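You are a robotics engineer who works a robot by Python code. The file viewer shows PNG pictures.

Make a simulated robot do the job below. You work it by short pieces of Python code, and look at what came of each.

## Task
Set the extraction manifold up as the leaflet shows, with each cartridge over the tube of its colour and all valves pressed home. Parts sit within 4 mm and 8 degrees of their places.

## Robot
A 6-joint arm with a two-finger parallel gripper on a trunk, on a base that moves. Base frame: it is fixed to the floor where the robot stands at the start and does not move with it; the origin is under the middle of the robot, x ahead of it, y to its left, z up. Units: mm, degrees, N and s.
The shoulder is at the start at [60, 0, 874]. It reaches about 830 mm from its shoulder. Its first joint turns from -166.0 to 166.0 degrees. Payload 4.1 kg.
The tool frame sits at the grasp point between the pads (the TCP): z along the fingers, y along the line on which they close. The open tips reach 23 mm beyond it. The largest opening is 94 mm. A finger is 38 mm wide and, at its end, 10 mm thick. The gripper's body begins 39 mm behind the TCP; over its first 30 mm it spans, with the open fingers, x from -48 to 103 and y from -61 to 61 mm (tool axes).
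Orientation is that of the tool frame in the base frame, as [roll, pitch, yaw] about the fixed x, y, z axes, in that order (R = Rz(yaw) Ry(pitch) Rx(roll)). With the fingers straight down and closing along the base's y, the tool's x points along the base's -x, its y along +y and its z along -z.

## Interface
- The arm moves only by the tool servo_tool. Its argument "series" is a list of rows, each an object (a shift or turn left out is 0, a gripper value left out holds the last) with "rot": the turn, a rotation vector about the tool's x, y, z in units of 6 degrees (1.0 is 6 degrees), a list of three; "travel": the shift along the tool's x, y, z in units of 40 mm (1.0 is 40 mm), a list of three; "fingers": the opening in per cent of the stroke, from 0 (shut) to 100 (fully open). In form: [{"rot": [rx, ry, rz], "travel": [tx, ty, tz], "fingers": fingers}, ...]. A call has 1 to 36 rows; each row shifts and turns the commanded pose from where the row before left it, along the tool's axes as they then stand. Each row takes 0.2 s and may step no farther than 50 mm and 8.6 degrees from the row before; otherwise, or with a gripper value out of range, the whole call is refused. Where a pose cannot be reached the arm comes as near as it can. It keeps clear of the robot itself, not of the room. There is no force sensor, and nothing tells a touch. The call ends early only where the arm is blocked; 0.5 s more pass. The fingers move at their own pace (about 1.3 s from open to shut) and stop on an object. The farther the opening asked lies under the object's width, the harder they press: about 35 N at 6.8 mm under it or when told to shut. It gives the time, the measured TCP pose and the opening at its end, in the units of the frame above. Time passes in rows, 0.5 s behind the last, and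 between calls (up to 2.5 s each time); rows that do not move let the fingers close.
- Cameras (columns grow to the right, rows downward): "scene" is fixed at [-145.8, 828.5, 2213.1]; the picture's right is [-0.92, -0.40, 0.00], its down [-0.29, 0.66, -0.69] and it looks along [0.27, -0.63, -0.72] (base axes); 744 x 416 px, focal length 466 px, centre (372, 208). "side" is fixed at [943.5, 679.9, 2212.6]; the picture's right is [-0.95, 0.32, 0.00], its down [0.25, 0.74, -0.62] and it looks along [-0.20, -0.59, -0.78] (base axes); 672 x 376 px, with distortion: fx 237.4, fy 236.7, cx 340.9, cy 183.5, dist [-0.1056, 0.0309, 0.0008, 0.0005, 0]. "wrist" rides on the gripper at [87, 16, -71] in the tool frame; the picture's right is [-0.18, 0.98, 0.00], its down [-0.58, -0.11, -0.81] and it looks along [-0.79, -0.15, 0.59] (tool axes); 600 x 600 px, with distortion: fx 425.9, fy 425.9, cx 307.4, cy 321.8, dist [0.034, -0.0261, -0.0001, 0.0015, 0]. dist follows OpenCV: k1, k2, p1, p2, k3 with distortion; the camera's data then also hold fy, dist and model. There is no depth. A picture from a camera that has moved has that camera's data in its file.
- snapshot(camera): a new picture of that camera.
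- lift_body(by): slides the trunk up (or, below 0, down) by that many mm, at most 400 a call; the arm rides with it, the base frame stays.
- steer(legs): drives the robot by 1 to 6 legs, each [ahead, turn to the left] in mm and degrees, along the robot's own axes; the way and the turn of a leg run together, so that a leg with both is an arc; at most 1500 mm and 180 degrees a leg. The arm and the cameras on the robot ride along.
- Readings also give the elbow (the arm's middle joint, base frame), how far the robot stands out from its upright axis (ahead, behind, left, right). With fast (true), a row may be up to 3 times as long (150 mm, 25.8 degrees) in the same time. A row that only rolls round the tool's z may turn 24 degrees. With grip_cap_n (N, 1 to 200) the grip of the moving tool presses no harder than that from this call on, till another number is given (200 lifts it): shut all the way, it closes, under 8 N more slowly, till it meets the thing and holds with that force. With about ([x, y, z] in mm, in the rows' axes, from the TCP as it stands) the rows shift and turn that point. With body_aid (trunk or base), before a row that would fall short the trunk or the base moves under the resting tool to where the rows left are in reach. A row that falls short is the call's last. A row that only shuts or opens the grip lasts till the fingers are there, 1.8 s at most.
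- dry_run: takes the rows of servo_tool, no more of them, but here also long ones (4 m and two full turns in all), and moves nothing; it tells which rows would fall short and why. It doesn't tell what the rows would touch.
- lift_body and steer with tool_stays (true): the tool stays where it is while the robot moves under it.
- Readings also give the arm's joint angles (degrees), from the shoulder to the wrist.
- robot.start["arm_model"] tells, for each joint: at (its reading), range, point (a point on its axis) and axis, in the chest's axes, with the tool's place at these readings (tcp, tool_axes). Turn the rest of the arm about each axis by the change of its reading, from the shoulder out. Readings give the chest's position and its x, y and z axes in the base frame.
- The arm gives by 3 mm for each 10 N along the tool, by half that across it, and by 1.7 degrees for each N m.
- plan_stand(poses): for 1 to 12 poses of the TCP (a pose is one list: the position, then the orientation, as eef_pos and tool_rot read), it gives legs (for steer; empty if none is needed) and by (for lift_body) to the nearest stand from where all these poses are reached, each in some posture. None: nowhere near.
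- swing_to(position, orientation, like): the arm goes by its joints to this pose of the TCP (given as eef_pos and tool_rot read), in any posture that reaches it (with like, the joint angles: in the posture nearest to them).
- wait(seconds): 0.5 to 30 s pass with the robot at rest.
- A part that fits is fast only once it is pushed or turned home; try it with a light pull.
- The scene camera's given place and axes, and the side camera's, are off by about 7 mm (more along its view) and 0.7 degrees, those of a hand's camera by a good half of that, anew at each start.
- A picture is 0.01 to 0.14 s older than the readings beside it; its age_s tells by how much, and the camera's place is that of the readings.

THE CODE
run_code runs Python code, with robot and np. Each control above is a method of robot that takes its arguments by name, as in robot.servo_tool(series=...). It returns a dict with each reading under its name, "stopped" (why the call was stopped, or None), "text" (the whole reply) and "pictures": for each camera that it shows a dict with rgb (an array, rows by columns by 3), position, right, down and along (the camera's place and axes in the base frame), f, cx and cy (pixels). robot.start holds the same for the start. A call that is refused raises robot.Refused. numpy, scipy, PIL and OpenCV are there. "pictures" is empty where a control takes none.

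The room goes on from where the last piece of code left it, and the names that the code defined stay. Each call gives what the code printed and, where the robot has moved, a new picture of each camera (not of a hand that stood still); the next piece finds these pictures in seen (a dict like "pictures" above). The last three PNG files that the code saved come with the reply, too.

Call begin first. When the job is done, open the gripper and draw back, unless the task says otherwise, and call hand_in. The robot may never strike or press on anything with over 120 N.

Request:
begin()

```text
The code runs in /workdir/runs/start0.
t: 0.0
eef_pos: [384.9, -135.6, 1176.8]
tool_rot: [-179.9, -0.1, 180.0]
grip_width: 94.1
joint angles: [22.4, 4.2, 0.0, 62.0, 0.0, 113.9, -22.4]
elbow: [113.2, -23.1, 1181.5]
trunk travel left (down, up): [-304.0, 286.0]
robot x, y, heading: [-0.8, 1.5, -0.0]
stands out: [435.0, 255.0, 268.0, 268.0]
chest position: [0.7, 0.6, 873.4]
chest axes: [[1.0, 0.0, 0.0], [0.0, 1.0, 0.0], [0.0, 0.0, 1.0]]
at 0 s; pictures: scene, wrist, side
```

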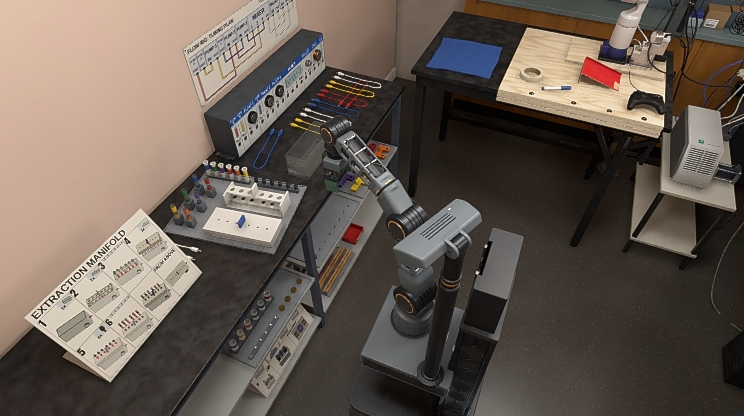

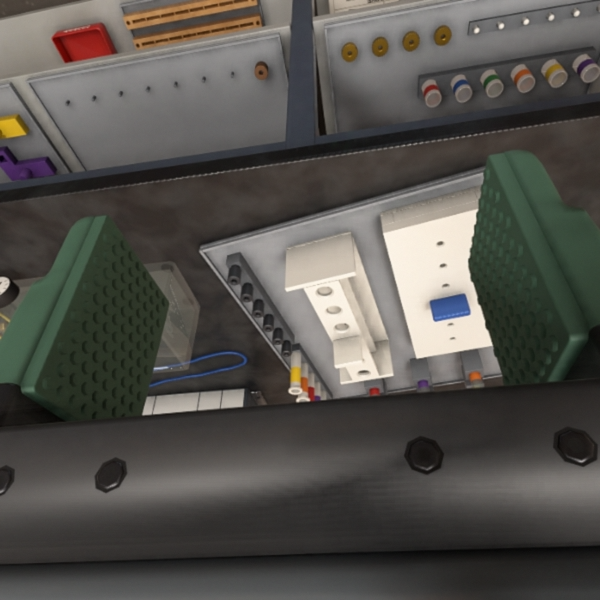

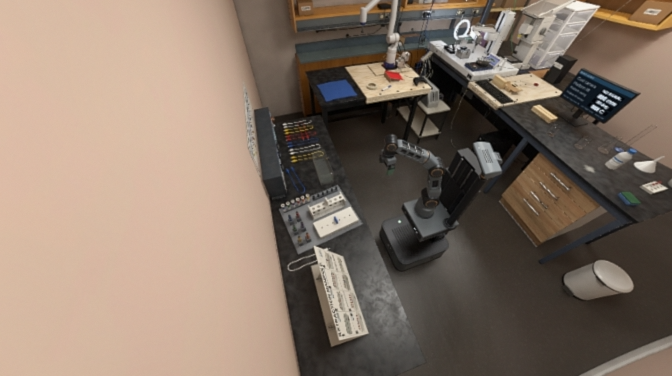

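```python
import numpy as np, cv2
from PIL import Image
st=robot.start
for k,v in st.items():
    if k!='pictures': print(k, v)
for c,p in st['pictures'].items():
    print(c,{k:(v if k!='rgb' else v.shape) for k,v in p.items()})
im=Image.fromarray(st['pictures']['scene']['rgb'])
im.crop((10,190,230,400)).resize((1320,1260),Image.LANCZOS).save('a.png')
im.crop((150,140,330,270)).resize((1440,1040),Image.LANCZOS).save('b.png')
```

```text
stopped None
text t: 0.0
eef_pos: [384.9, -135.6, 1176.8]
tool_rot: [-179.9, -0.1, 180.0]
grip_width: 94.1
joint angles: [22.4, 4.2, 0.0, 62.0, 0.0, 113.9, -22.4]
elbow: [113.2, -23.1, 1181.5]
trunk travel left (down, up): [-304.0, 286.0]
robot x, y, heading: [-0.8, 1.5, -0.0]
stands out: [435.0, 255.0, 268.0, 268.0]
chest position: [0.7, 0.6, 873.4]
chest axes: [[1.0, 0.0, 0.0], [0.0, 1.0, 0.0], [0.0, 0.0, 1.0]]
t 0.0
eef_pos [384.9, -135.6, 1176.8]
tool_rot [-179.9, -0.1, 180.0]
grip_width 94.1
joint angles [22.4, 4.2, 0.0, 62.0, 0.0, 113.9, -22.4]
elbow [113.2, -23.1, 1181.5]
trunk travel left (down, up) [-304.0, 286.0]
robot x, y, heading [-0.8, 1.5, -0.0]
stands out [435.0, 255.0, 268.0, 268.0]
chest position [0.7, 0.6, 873.4]
chest axes [[1.0, 0.0, 0.0], [0.0, 1.0, 0.0], [0.0, 0.0, 1.0]]
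arm_model {'at': [22.35, 4.16, 0.0, 61.95, -0.01, 113.89, -22.35], 'range': [[-164.0, 164.0], [-84.0, 118.0], [0.0, 0.0], [2.0, 147.0], [-164.0, 164.0], [-115.0, 115.0], [-172.0, 172.0]], 'point': [[60.0, 0.0, -160.8], [60.0, 0.0, 0.1], [66.3, -2.6, 93.5], [114.4, -22.4, 308.8], [191.9, -54.3, 385.6], [385.6, -133.9, 478.3], [385.6, -133.9, 408.3]], 'axis': [[0.0, 0.0, -1.0], [0.3803, 0.9249, 0.0], [0.0, 0.0, 0.0], [0.3803, 0.9249, 0.0], [0.8456, -0.3477, 0.405], [0.3803, 0.9248, -0.0001], [-0.0001, 0.0, -1.0]], 'slides': [False, False, False, False, False, False, False], 'tcp': [385.6, -133.9, 301.3], 'tool_axes': [[-1.0, 0.0001, 0.0001], [0.0001, 1.0, 0.0], [-0.0001, 0.0, -1.0]]}
scene {'position': array([-145.8,  828.5, 2213.1]), 'right': array([-0.9182, -0.3962,  0.    ]), 'down': array([-0.2868,  0.6647, -0.6898]), 'along': array([ 0.2733, -0.6334, -0.724 ]), 'f': 466.2, 'cx': 372.0, 'cy': 208.0, 'age_s': 0.092, 'rgb': (416, 744, 3)}
wrist {'position': array([ 298.5, -116.8, 1246.6]), 'right': array([1.838e-01, 9.830e-01, 7.000e-04]), 'down': array([ 0.582 , -0.1094,  0.8058]), 'along': array([ 0.7922, -0.1476, -0.5922]), 'f': 425.9, 'cx': 307.4, 'cy': 321.8, 'fy': 425.9, 'dist': array([ 0.034 , -0.0261, -0.0001,  0.0015,  0.    ]), 'model': 'radial', 'age_s': 0.045, 'rgb': (600, 600, 3)}
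side {'position': array([ 943.5,  679.9, 2212.6]), 'right': array([-0.9465,  0.3228,  0.    ]), 'down': array([ 0.2533,  0.7428, -0.6198]), 'along': array([-0.2   , -0.5866, -0.7848]), 'f': 237.4, 'cx': 340.9, 'cy': 183.5, 'fy': 236.7, 'dist': array([-0.1056,  0.0309,  0.0008,  0.0005,  0.    ]), 'model': 'radial', 'age_s': 0.059, 'rgb': (376, 672, 3)}
at 0 s; pictures: a.png, b.png
```

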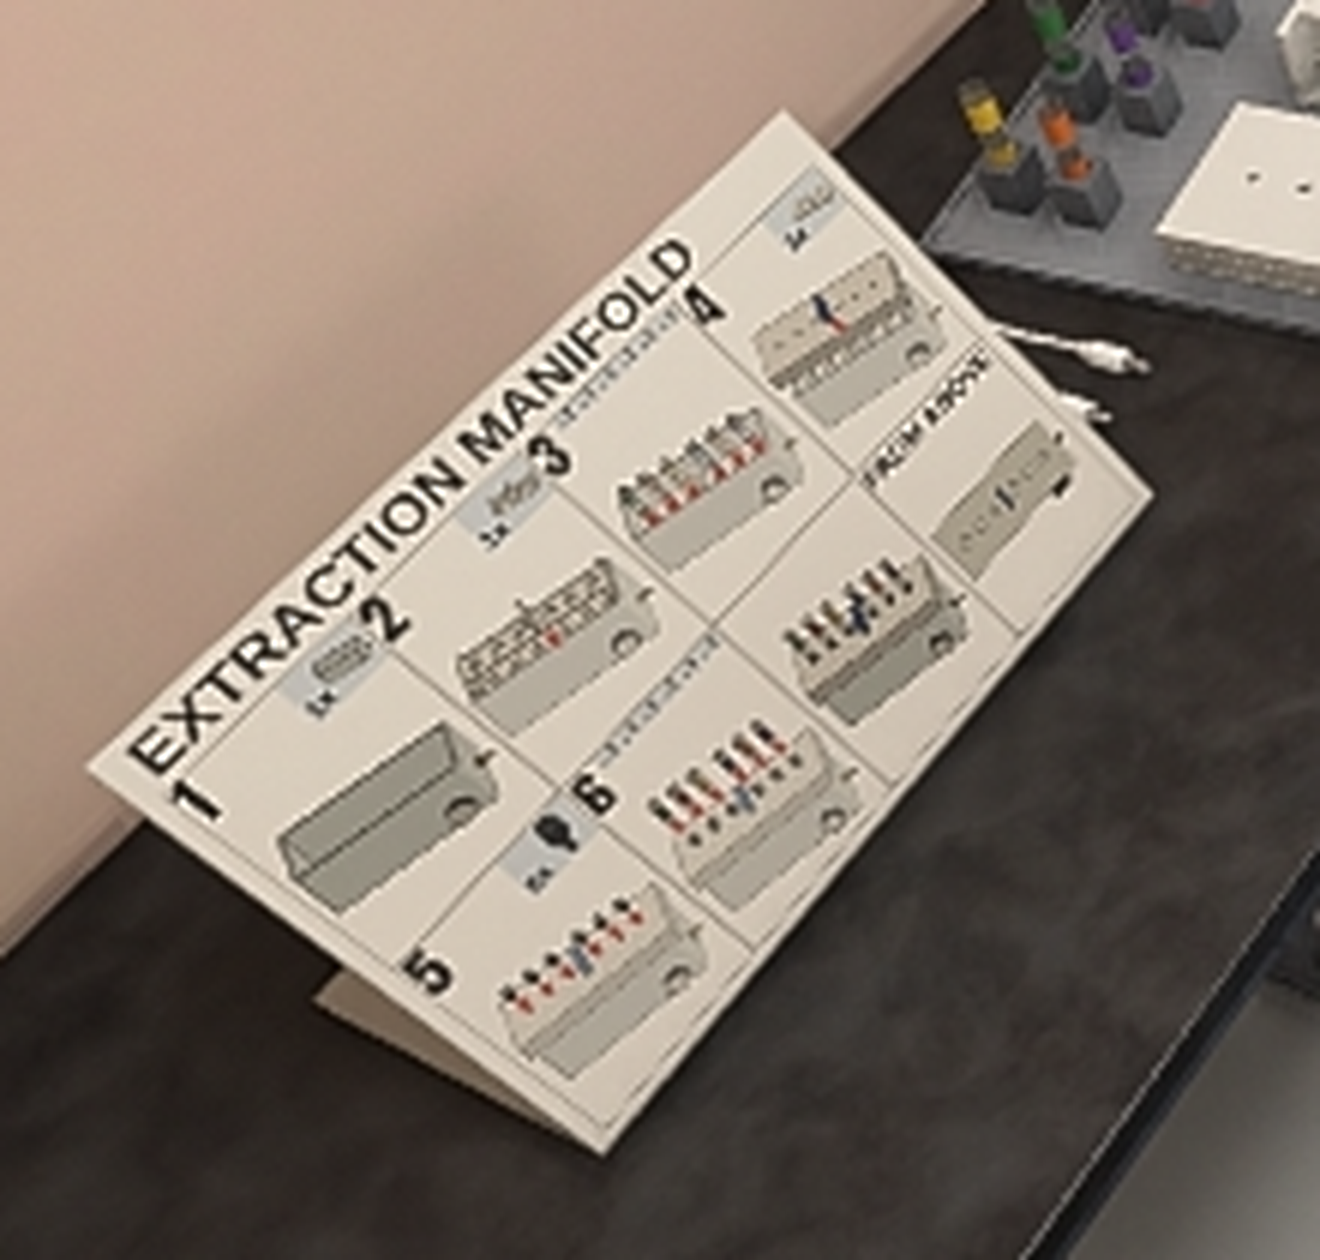

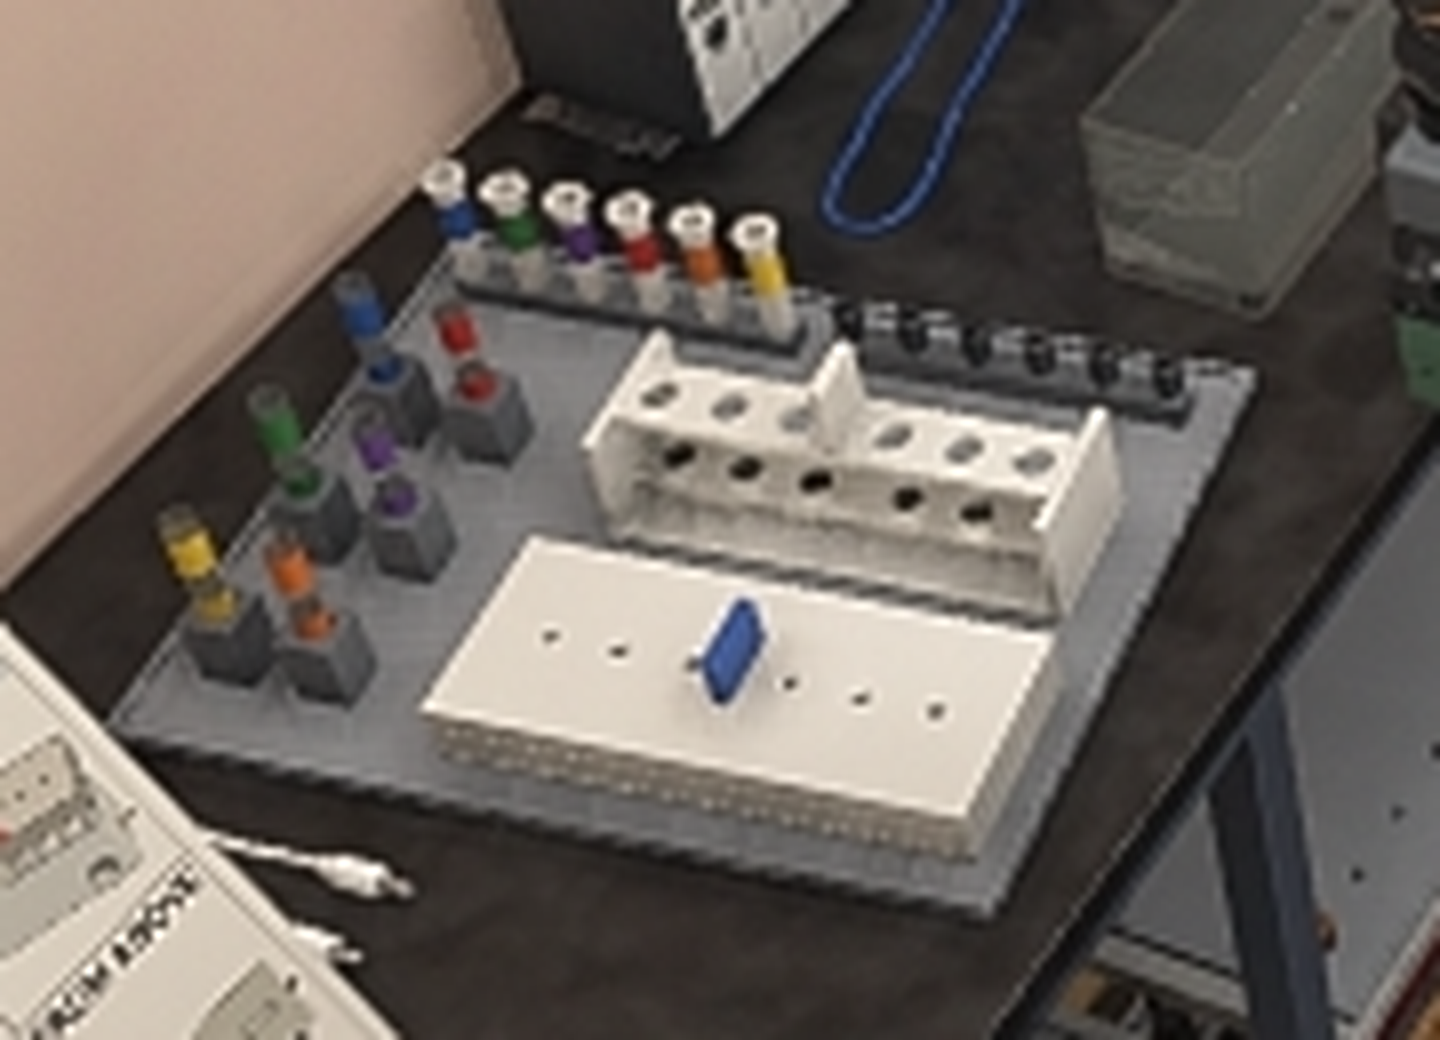

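```python
from scipy.spatial.transform import Rotation as Rot
def Rm(rpy): return Rot.from_euler('xyz',rpy,degrees=True).as_matrix()
def rpy_of(R): return Rot.from_matrix(R).as_euler('xyz',degrees=True)
def Kd(p):
    K=np.array([[p['f'],0,p['cx']],[0,p.get('fy',p['f']),p['cy']],[0,0,1.]])
    d=np.array(p.get('dist',np.zeros(5)),float)
    return K,d
def Rc(p):
    M=np.array([p['right'],p['down'],p['along']],float).T
    u,s,vt=np.linalg.svd(M); return u@vt
def ray(p,uv):
    K,d=Kd(p)
    n=cv2.undistortPoints(np.array([[uv]],float),K,d)[0,0]
    v=Rc(p)@np.array([n[0],n[1],1.]); return np.array(p['position'],float), v/np.linalg.norm(v)
def proj(p,X):
    K,d=Kd(p); X=np.atleast_2d(np.array(X,float))
    Xc=(X-p['position'])@Rc(p)
    return cv2.projectPoints(Xc,np.zeros(3),np.zeros(3),K,d)[0][:,0]
def onz(p,uv,z):
    o,v=ray(p,uv); return o+v*(z-o[2])/v[2]
def tri(obs):
    A=np.zeros((3,3));b=np.zeros(3)
    for p,uv in obs:
        o,v=ray(p,uv); M=np.eye(3)-np.outer(v,v);A+=M;b+=M@o
    X=np.linalg.solve(A,b)
    return X,[np.round(proj(p,X)[0]-uv,1) for p,uv in obs]
np.set_printoptions(precision=2,suppress=True,linewidth=160)
P=st['pictures']
S0=P
im=Image.fromarray(P['side']['rgb'])
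im.crop((260,140,400,360)).resize((840,1320),Image.LANCZOS).save('a.png')
im=Image.fromarray(P['wrist']['rgb'])
im.crop((100,130,550,430)).resize((1350,900),Image.LANCZOS).save('b.png')
# tray corner near right
print(tri([(P['scene'],(150+1257/8,140+372/8)),(P['wrist'],(200,246))]))
print(tri([(P['scene'],(150+735/8,140+650/8)),(P['wrist'],(450,303))]))
```

```text
(array([ 622.31, -307.75,  900.24]), [array([1.6, 4.2]), array([-4.5, 15. ])])
(array([736.29, -26.95, 931.98]), [array([1.7, 3.7]), array([-3.9, 11.8])])
at 0 s; pictures: a.png, b.png
```

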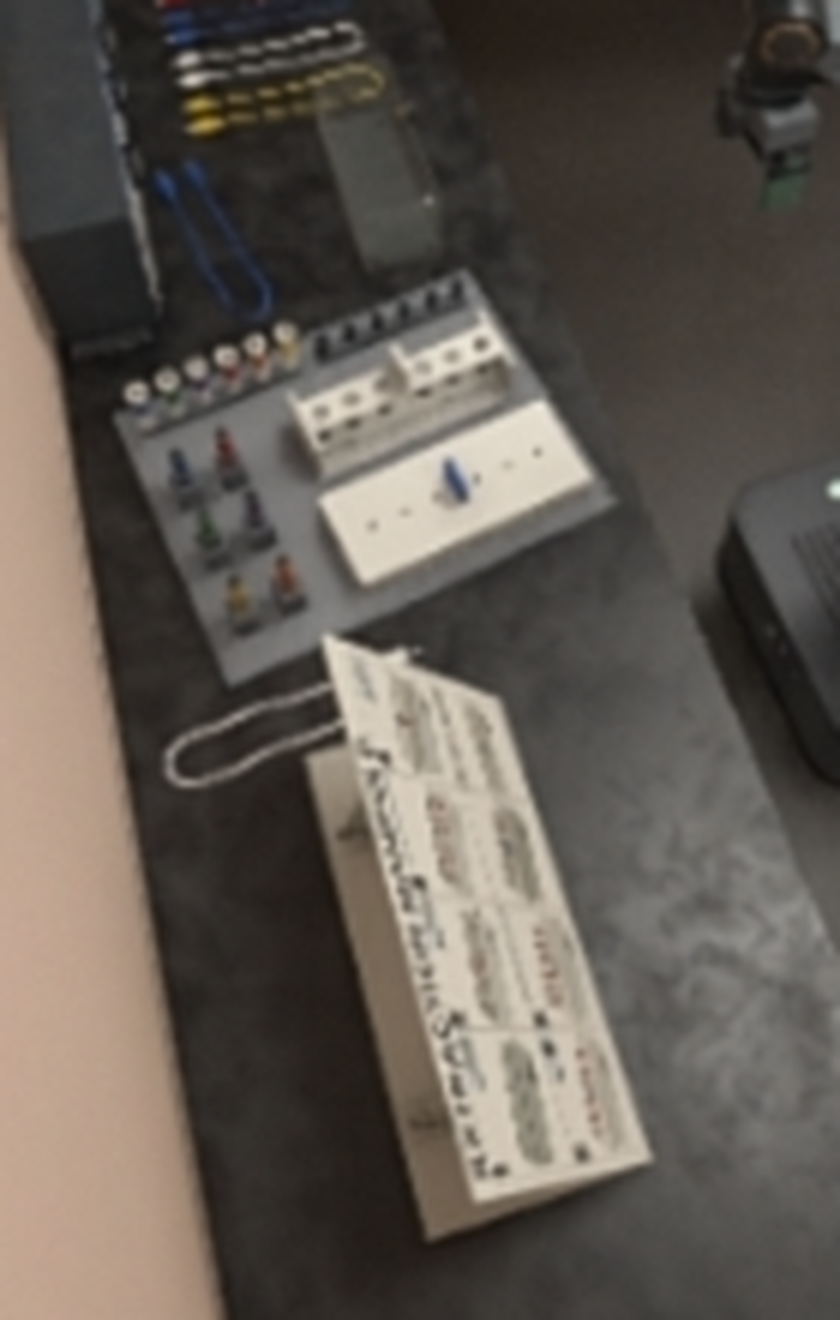

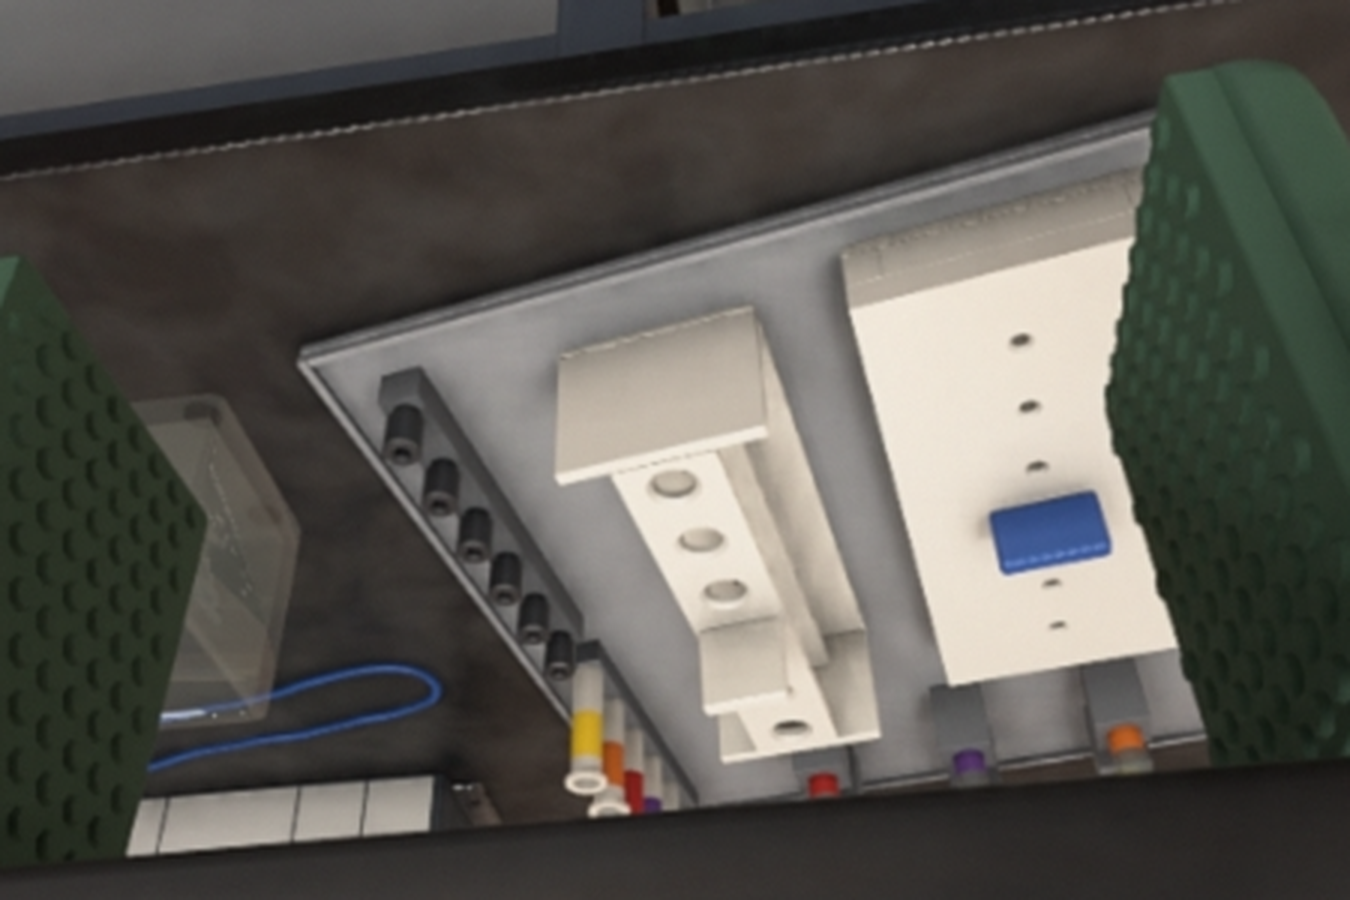

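```python
def sc(x,y): return (10+x/6,190+y/6)
def sb(x,y): return (150+x/8,140+y/8)
def sd(x,y): return (260+x/6,140+y/6)
for n,a,b in [('leaf TL',sc(85,768),sd(475,1205)),('leaf TR',sc(783,108),sd(326,633)),('leaf BR',sc(1154,494),sd(500,697)),('leaf BL',sc(605,1155),sd(652,1160)),
  ('tray near right',sb(1257,372),sd(467,268)),('tray near left',sb(995,910),sd(620,500)),('tray far left',sb(103,725),sd(230,688)),
  ('blue cart',sb(445,180),sd(135,392)),('yel cart',sb(755,232),sd(286,334)),('lid c',sb(965,815),sd(597,478)),('lid c2',sb(420,710),sd(362,588)),('tank corner',sb(1085,125),sd(355,235))]:
    print(n,tri([(P['scene'],a),(P['side'],b)]))
```

```text
leaf TL (array([ 928.38,  612.67, 1143.85]), [array([-0.8,  0.7]), array([-0.1, -0.7])])
leaf TR (array([ 913.46,  199.84, 1159.89]), [array([-1.1,  1.5]), array([-0.2, -1.2])])
leaf BR (array([765.5 , 197.45, 897.51]), [array([-1.2,  1.7]), array([-0.2, -1.2])])
leaf BL (array([777.52, 611.61, 880.6 ]), [array([-1.1,  1.1]), array([-0.2, -0.8])])
tray near right (array([ 632.02, -304.45,  909.33]), [array([-1.1,  2.4]), array([-0.2, -1.5])])
tray near left (array([577.29,  35.73, 902.46]), [array([-1.3,  2.2]), array([-0.2, -1.4])])
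tray far left (array([1008.04,  109.31,  909.11]), [array([-1.4,  2. ]), array([-0.2, -1.5])])
blue cart (array([1027.42, -202.13,  984.42]), [array([-1.,  2.]), array([-0.2, -1.4])])
yel cart (array([ 860.27, -225.36,  986.43]), [array([-1.3,  2.6]), array([-0.2, -1.8])])
lid c (array([598.66,  18.21, 935.79]), [array([-1.6,  2.8]), array([-0.3, -1.8])])
lid c2 (array([860.82,  59.19, 932.55]), [array([-1.4,  2.2]), array([-0.2, -1.6])])
tank corner (array([ 751.05, -347.73,  984.51]), [array([-2.3,  4.9]), array([-0.4, -3.2])])
at 0 s; pictures: none, as the robot has not moved
```

```python
import time, pickle
LAST={'r':st}
def upd(r):
    LAST['r']=r; return r
def cur():
    r=LAST['r']; return np.array(r['eef_pos'],float), Rm(r['tool_rot'])
def rows_to(p0,R0,p1,R1,step=40.,astep=7.,fingers=None,nmin=1):
    dp=np.array(p1,float)-p0; rv=Rot.from_matrix(R0.T@R1).as_rotvec()
    n=int(max(nmin,np.ceil(np.linalg.norm(dp)/step),np.ceil(np.degrees(np.linalg.norm(rv))/astep)))
    rows=[];R=R0.copy()
    for i in range(n):
        row={'travel':[float(x) for x in (R.T@(dp/n))/40.],'rot':[float(x) for x in np.degrees(rv/n)/6.]}
        if fingers is not None: row['fingers']=float(fingers)
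        rows.append(row); R=R@Rot.from_rotvec(rv/n).as_matrix()
    return rows
def show(r):
    print('t',r['t'],'pos',r['eef_pos'],'rot',r['tool_rot'],'grip',r['grip_width'],'J',r['joint angles'],'base',r['robot x, y, heading'],'trunk',r['trunk travel left (down, up)'],'stop',r['stopped'])
def Rdown(yaw=0.,tilt=0.):
    # yaw: heading of the camera's look (0 = +x); tilt: fingers leaned forward from straight down
    return Rot.from_euler('z',yaw,degrees=True).as_matrix()@Rot.from_euler('y',-tilt,degrees=True).as_matrix()@np.diag([-1.,1,-1])
r=upd(robot.lift_body(by=200)); show(r); print(r['text'])
p0,R0=cur()
rows=rows_to(p0,R0,[560,380,1200],Rdown(10,20))
print(robot.dry_run(series=rows)['text'])
```

```text
t 2.9 pos [385.6, -133.2, 1373.2] rot [-179.9, -0.1, 180.0] grip 94.1 J [22.3, 4.3, 0.0, 61.4, 0.0, 114.3, -22.3] base [-0.8, 1.5, -0.0] trunk [-504.0, 86.0] stop None
t: 2.9
eef_pos: [385.6, -133.2, 1373.2]
tool_rot: [-179.9, -0.1, 180.0]
grip_width: 94.1
joint angles: [22.3, 4.3, 0.0, 61.4, 0.0, 114.3, -22.3]
elbow: [115.9, -24.0, 1380.1]
trunk travel left (down, up): [-504.0, 86.0]
robot x, y, heading: [-0.8, 1.5, -0.0]
stands out: [435.0, 255.0, 268.0, 268.0]
chest position: [0.2, -0.2, 1071.7]
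chest axes: [[1.0, 0.0, -0.0002], [0.0, 1.0, 0.0], [0.0002, 0.0, 1.0]]
every row is in reach
at 3 s; pictures: scene, wrist, side
```

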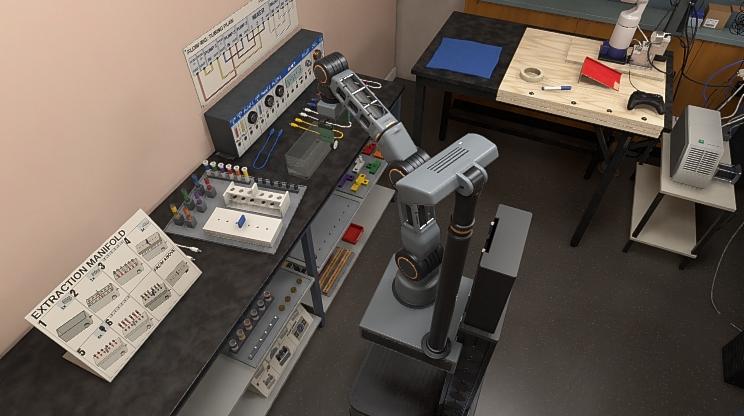

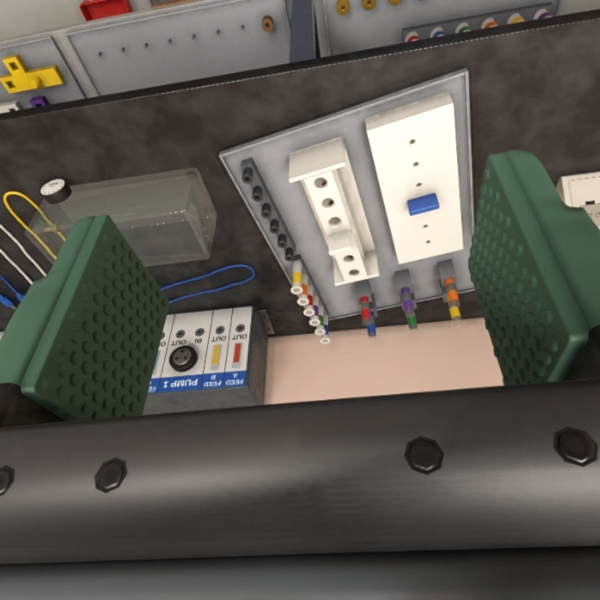

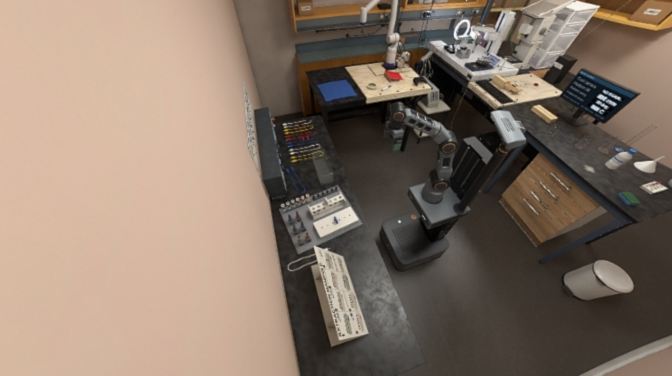

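```python
V=[]
def keep(r,name=''):
    p=dict(r['pictures']['wrist']); p['tp']=np.array(r['eef_pos'],float); p['tR']=Rm(r['tool_rot']); p['name']=name; p['J']=r['joint angles']; p['grip']=r['grip_width']; p['base']=r['robot x, y, heading']
    V.append(p); return len(V)-1
keep(st,'start')
r=robot.snapshot(camera='wrist'); print(r.keys()); print(r['text'])
keep(upd(r),'up')
def go(p1,R1,step=40.,astep=7.,fingers=None,tail=0,quiet=False,**kw):
    p0,R0=cur()
    rows=rows_to(p0,R0,p1,R1,step,astep,fingers)+[{'travel':[0,0,0]}]*tail
    while rows:
        r=upd(robot.servo_tool(series=rows[:36],**kw)); rows=rows[36:]
        if r['stopped']: break
    if not quiet: show(r)
    return r
r=go([560,380,1200],Rdown(10,20)); print(r['text']); print(r['pictures'].keys())
i=keep(r,'leaf')
def save(i,name='a.png',box=None,s=2,rot=True):
    im=Image.fromarray(V[i]['rgb'])
    if box: im=im.crop(box)
    im=im.resize((int(im.width*s),int(im.height*s)),Image.LANCZOS)
    if rot: im=im.rotate(180)
    im.save(name)
save(i)
```

```text
dict_keys(['stopped', 'text', 'taken', 'pictures'])
taken
Traceback (most recent call last):
  File "code5", line 8, in <module>
    keep(upd(r),'up')
    ~~~~^^^^^^^^^^^^^
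  File "code5", line 4, in keep
    p=dict(r['pictures']['wrist']); p['tp']=np.array(r['eef_pos'],float); p['tR']=Rm(r['tool_rot']); p['name']=name; p['J']=r['joint angles']; p['grip']=r['grip_width']; p['base']=r['robot x, y, heading']
                                                     ~^^^^^^^^^^^
KeyError: 'eef_pos'
at 3 s; pictures: none, as the robot has not moved
```

```python
r=upd(robot.wait(seconds=0.5))
def snap(name=''):
    r=LAST['r']; s=robot.snapshot(camera='wrist')
    p=dict(s['pictures']['wrist']); p['tp']=np.array(r['eef_pos'],float); p['tR']=Rm(r['tool_rot']); p['name']=name; p['J']=r['joint angles']; p['grip']=r['grip_width']; p['base']=r['robot x, y, heading']
    V.append(p); return len(V)-1
print(snap('up'))
def go(p1,R1,step=40.,astep=7.,fingers=None,tail=0,quiet=False,**kw):
    p0,R0=cur()
    rows=rows_to(p0,R0,p1,R1,step,astep,fingers)+[{'travel':[0,0,0]}]*tail
    while rows:
        r=upd(robot.servo_tool(series=rows[:36],**kw)); rows=rows[36:]
        if r['stopped']: break
    if not quiet: show(r)
    return r
r=go([560,380,1200],Rdown(10,20)); print(r['text']); print(r['pictures'].keys())
i=snap('leaf');print(i)
def save(i,name='a.png',box=None,s=2,rot=True):
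    im=Image.fromarray(V[i]['rgb'])
    if box: im=im.crop(box)
    im=im.resize((int(im.width*s),int(im.height*s)),Image.LANCZOS)
    if rot: im=im.rotate(180)
    im.save(name)
save(i)
```

```text
1
t 7.0 pos [559.7, 379.7, 1201.9] rot [179.8, 20.1, -170.1] grip 94.1 J [-40.0, 46.7, 0.0, 30.9, -9.9, 84.8, 29.3] base [-0.8, 1.5, -0.0] trunk [-504.0, 86.0] stop None
t: 7.0
eef_pos: [559.7, 379.7, 1201.9]
tool_rot: [179.8, 20.1, -170.1]
grip_width: 94.1
joint angles: [-40.0, 46.7, 0.0, 30.9, -9.9, 84.8, 29.3]
elbow: [254.0, 162.6, 1261.5]
joints allow a turn about the tool's z of: [140.0, -200.0]
trunk travel left (down, up): [-504.0, 86.0]
robot x, y, heading: [-0.8, 1.5, -0.0]
stands out: [594.0, 255.0, 442.0, 268.0]
chest position: [-0.2, -0.7, 1073.6]
chest axes: [[1.0, 0.0, 0.0001], [0.0, 1.0, 0.0], [-0.0001, 0.0, 1.0]]
dict_keys([])
2
at 7 s; pictures: scene, wrist, side, a.png
```

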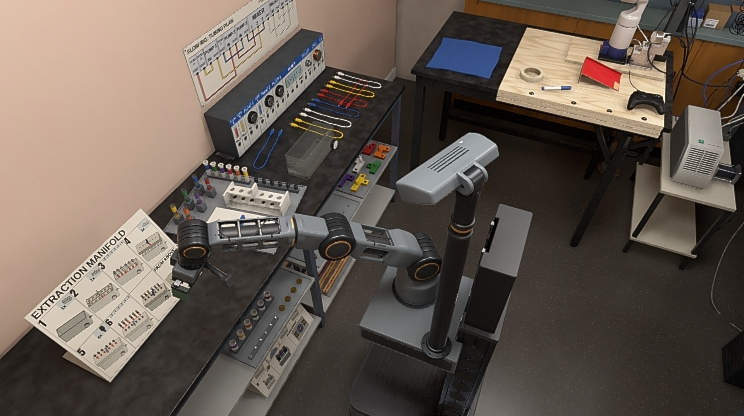

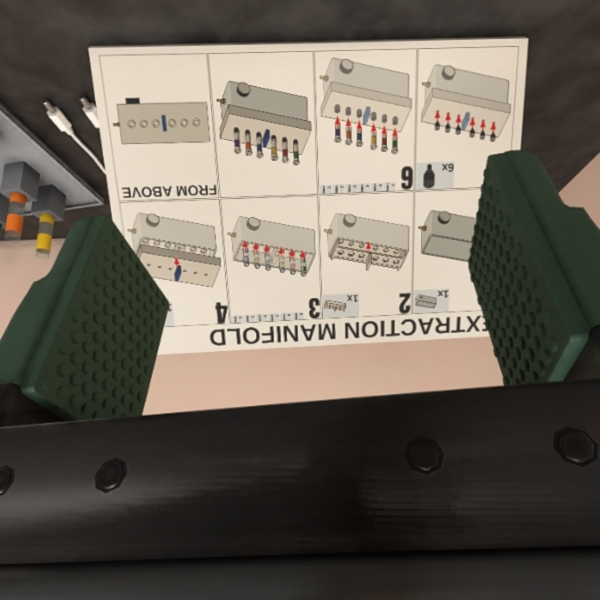

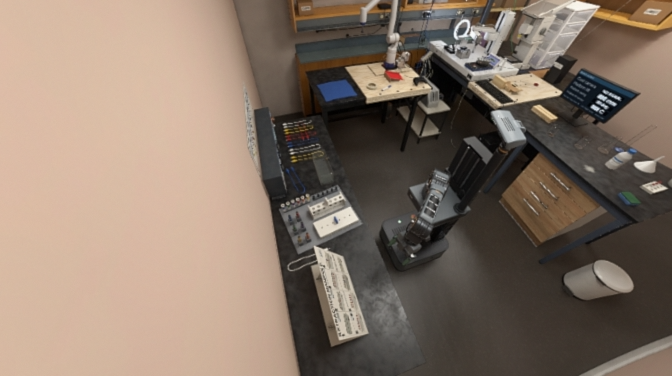

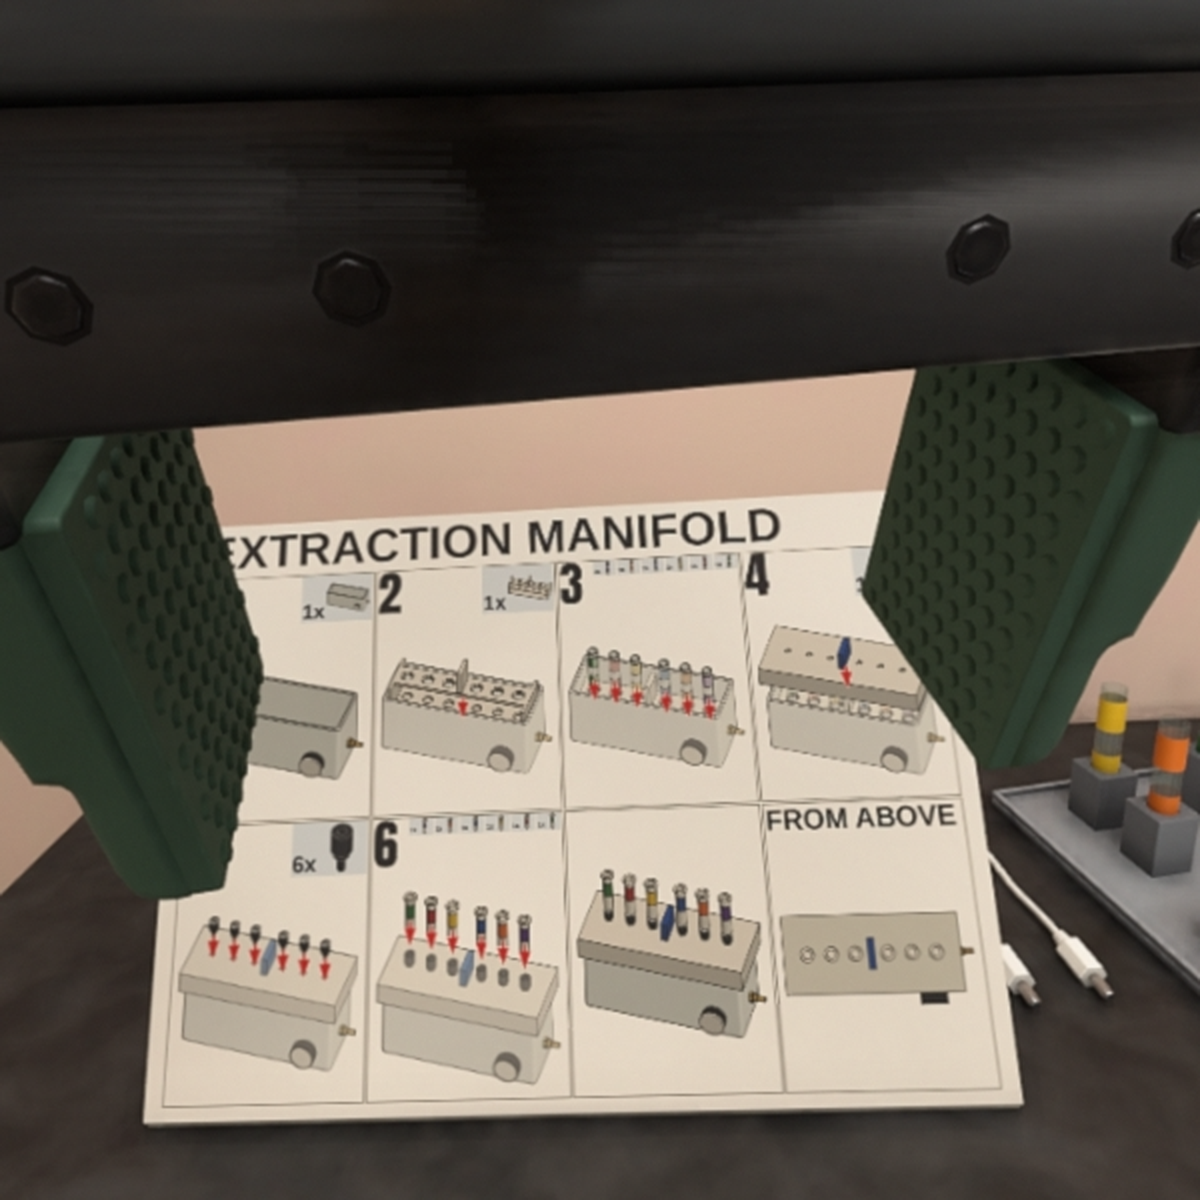

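```python
r=go([660,380,1130],Rdown(10,35))
i=snap('leaf2');print(i)
save(i,'a.png',box=(0,0,600,400),s=2.5)
im=Image.fromarray(seen['side']['rgb'])
im.crop((340,180,480,300)).resize((1120,960),Image.LANCZOS).save('b.png')
```

```text
t 8.2 pos [660.7, 379.7, 1131.1] rot [-180.0, 34.9, -169.8] grip 94.1 J [-35.9, 60.6, 0.0, 21.7, -15.9, 66.4, 28.2] base [-0.8, 1.5, -0.0] trunk [-504.0, 86.0] stop None
3
at 8 s; pictures: scene, wrist, side, a.png, b.png
```

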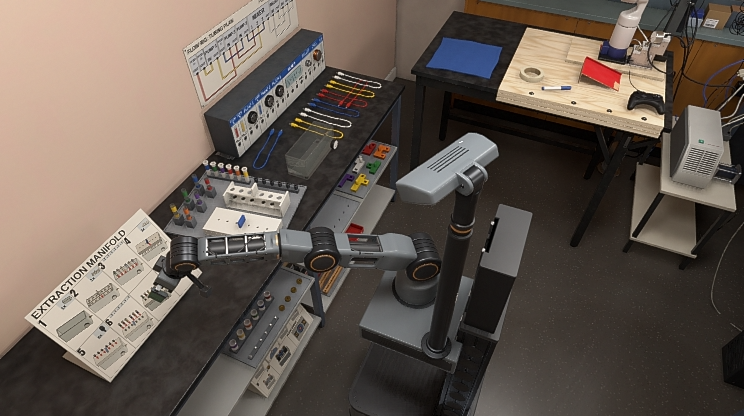

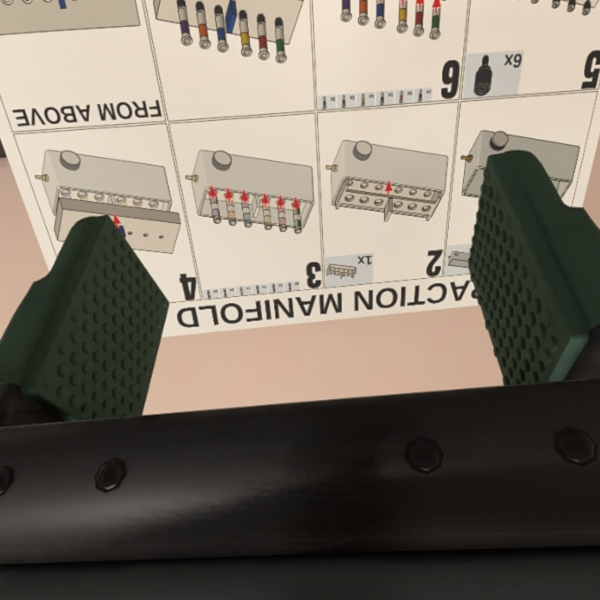

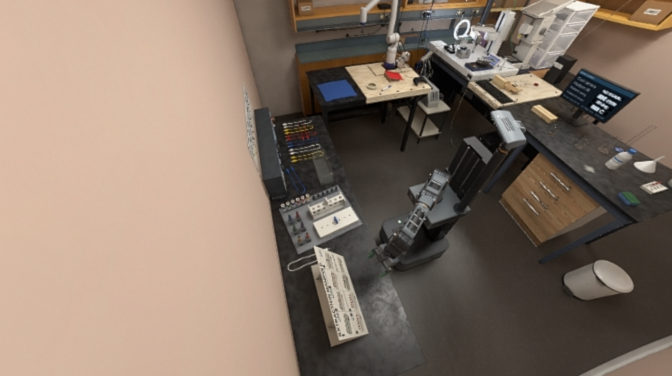

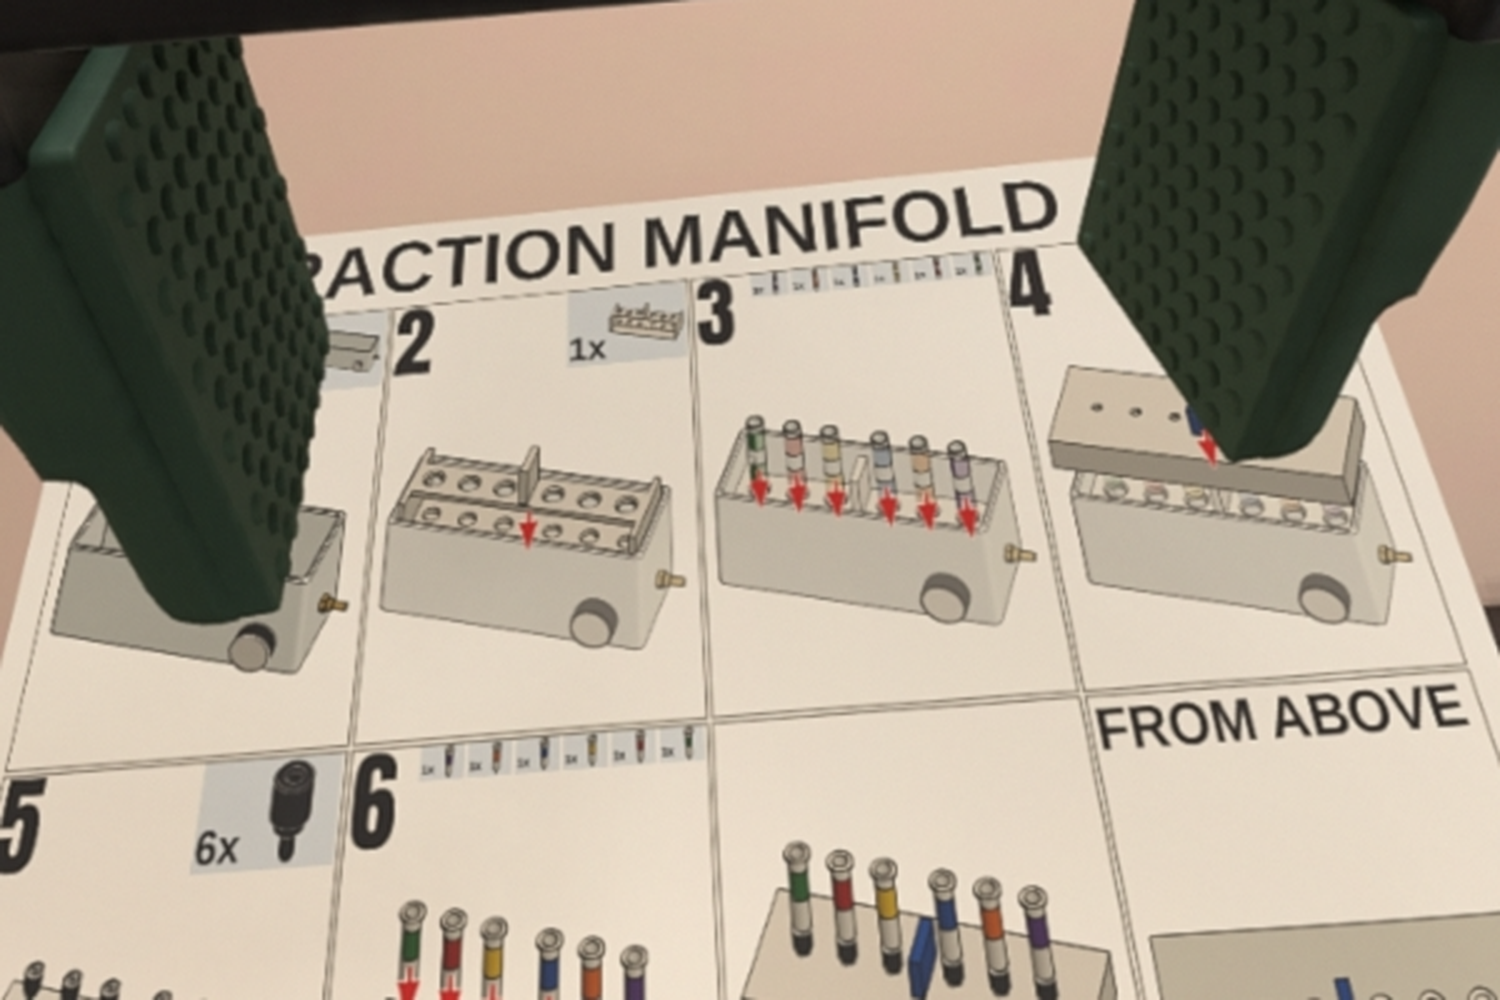

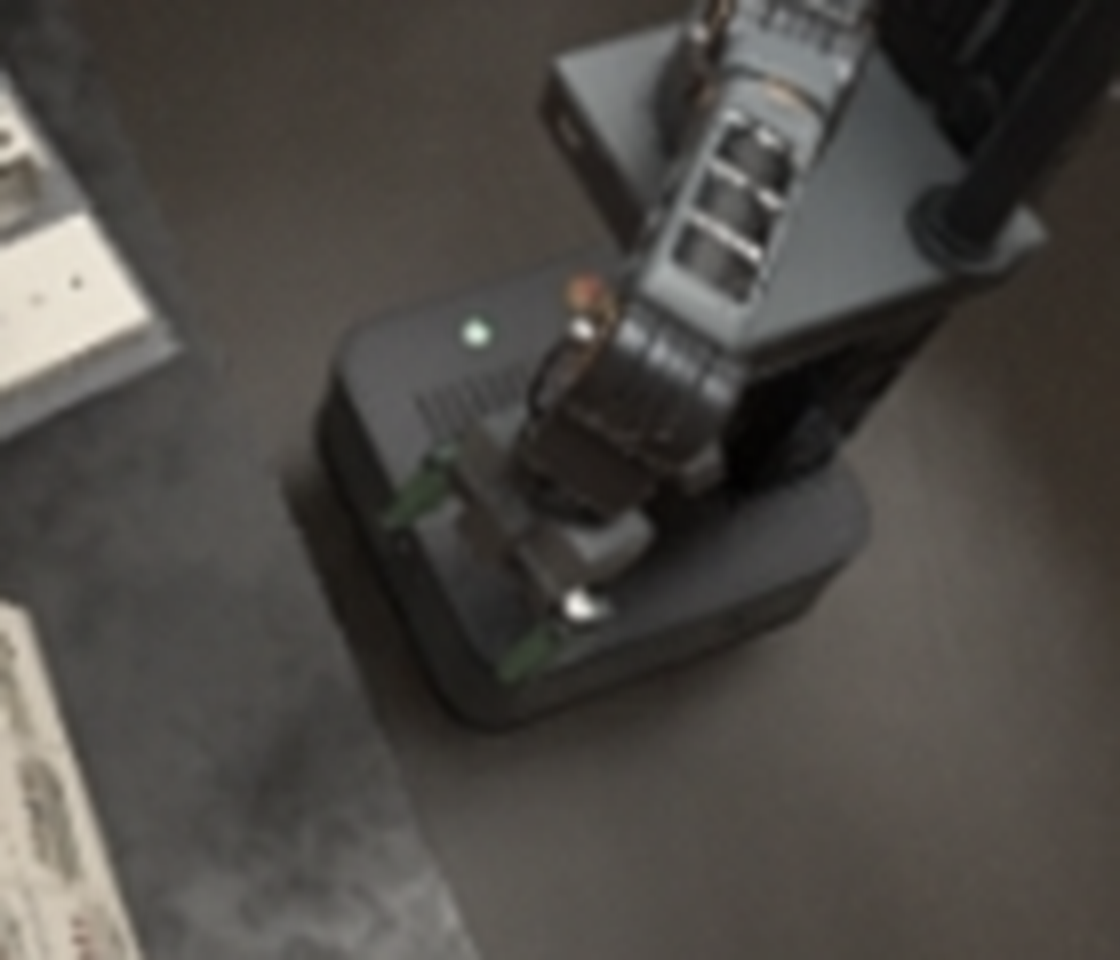

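```python
pS=seen['side']
for z in (50,150,250):
    print(z,[onz(pS,(340+x/8,180+y/8),z).round() for x,y in [(335,340),(500,690),(870,510),(315,430),(480,730)]])
r=go([500,300,1200],Rdown(10,10))
r=go([520,-50,1130],Rdown(0,0)); i=snap('s1');print(i); save(i,'a.png',box=(0,0,600,420),s=2)
r=go([520,-250,1130],Rdown(0,0)); i=snap('s2');print(i); save(i,'b.png',box=(0,0,600,420),s=2)
r=go([480,-430,1130],Rdown(0,0)); i=snap('s3');print(i); save(i,'c.png',box=(0,0,600,420),s=2)
```

```text
50 [array([ 158., -313.,   50.]), array([169., 171.,  50.]), array([-371.,  127.,   50.]), array([ 235., -205.,   50.]), array([212., 205.,  50.])]
150 [array([ 194., -267.,  150.]), array([205., 194., 150.]), array([-310.,  153.,  150.]), array([ 268., -164.,  150.]), array([246., 227., 150.])]
250 [array([ 231., -221.,  250.]), array([241., 218., 250.]), array([-250.,  178.,  250.]), array([ 301., -123.,  250.]), array([280., 249., 250.])]
t 9.6 pos [501.1, 302.2, 1199.3] rot [-179.9, 10.3, -170.2] grip 94.1 J [-35.9, 25.8, 0.0, 64.3, -4.6, 80.6, 26.6] base [-0.8, 1.5, -0.0] trunk [-504.0, 86.0] stop None
t 11.8 pos [516.9, -52.0, 1131.8] rot [179.8, 0.1, 180.0] grip 94.1 J [6.7, 16.8, 0.0, 88.3, 0.2, 74.8, -6.7] base [-0.8, 1.5, -0.0] trunk [-504.0, 86.0] stop None
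4
t 13.2 pos [522.0, -249.8, 1129.7] rot [-179.7, -0.2, -179.9] grip 94.1 J [28.3, 29.8, 0.0, 69.8, -0.3, 80.5, -28.3] base [-0.8, 1.5, -0.0] trunk [-504.0, 86.0] stop None
5
t 14.6 pos [479.5, -430.4, 1132.0] rot [-179.8, -0.1, -179.9] grip 94.1 J [45.7, 52.5, 0.0, 30.9, -0.2, 96.6, -45.9] base [-0.8, 1.5, -0.0] trunk [-504.0, 86.0] stop None
6
at 15 s; pictures: scene, wrist, side, a.png, b.png, c.png
```

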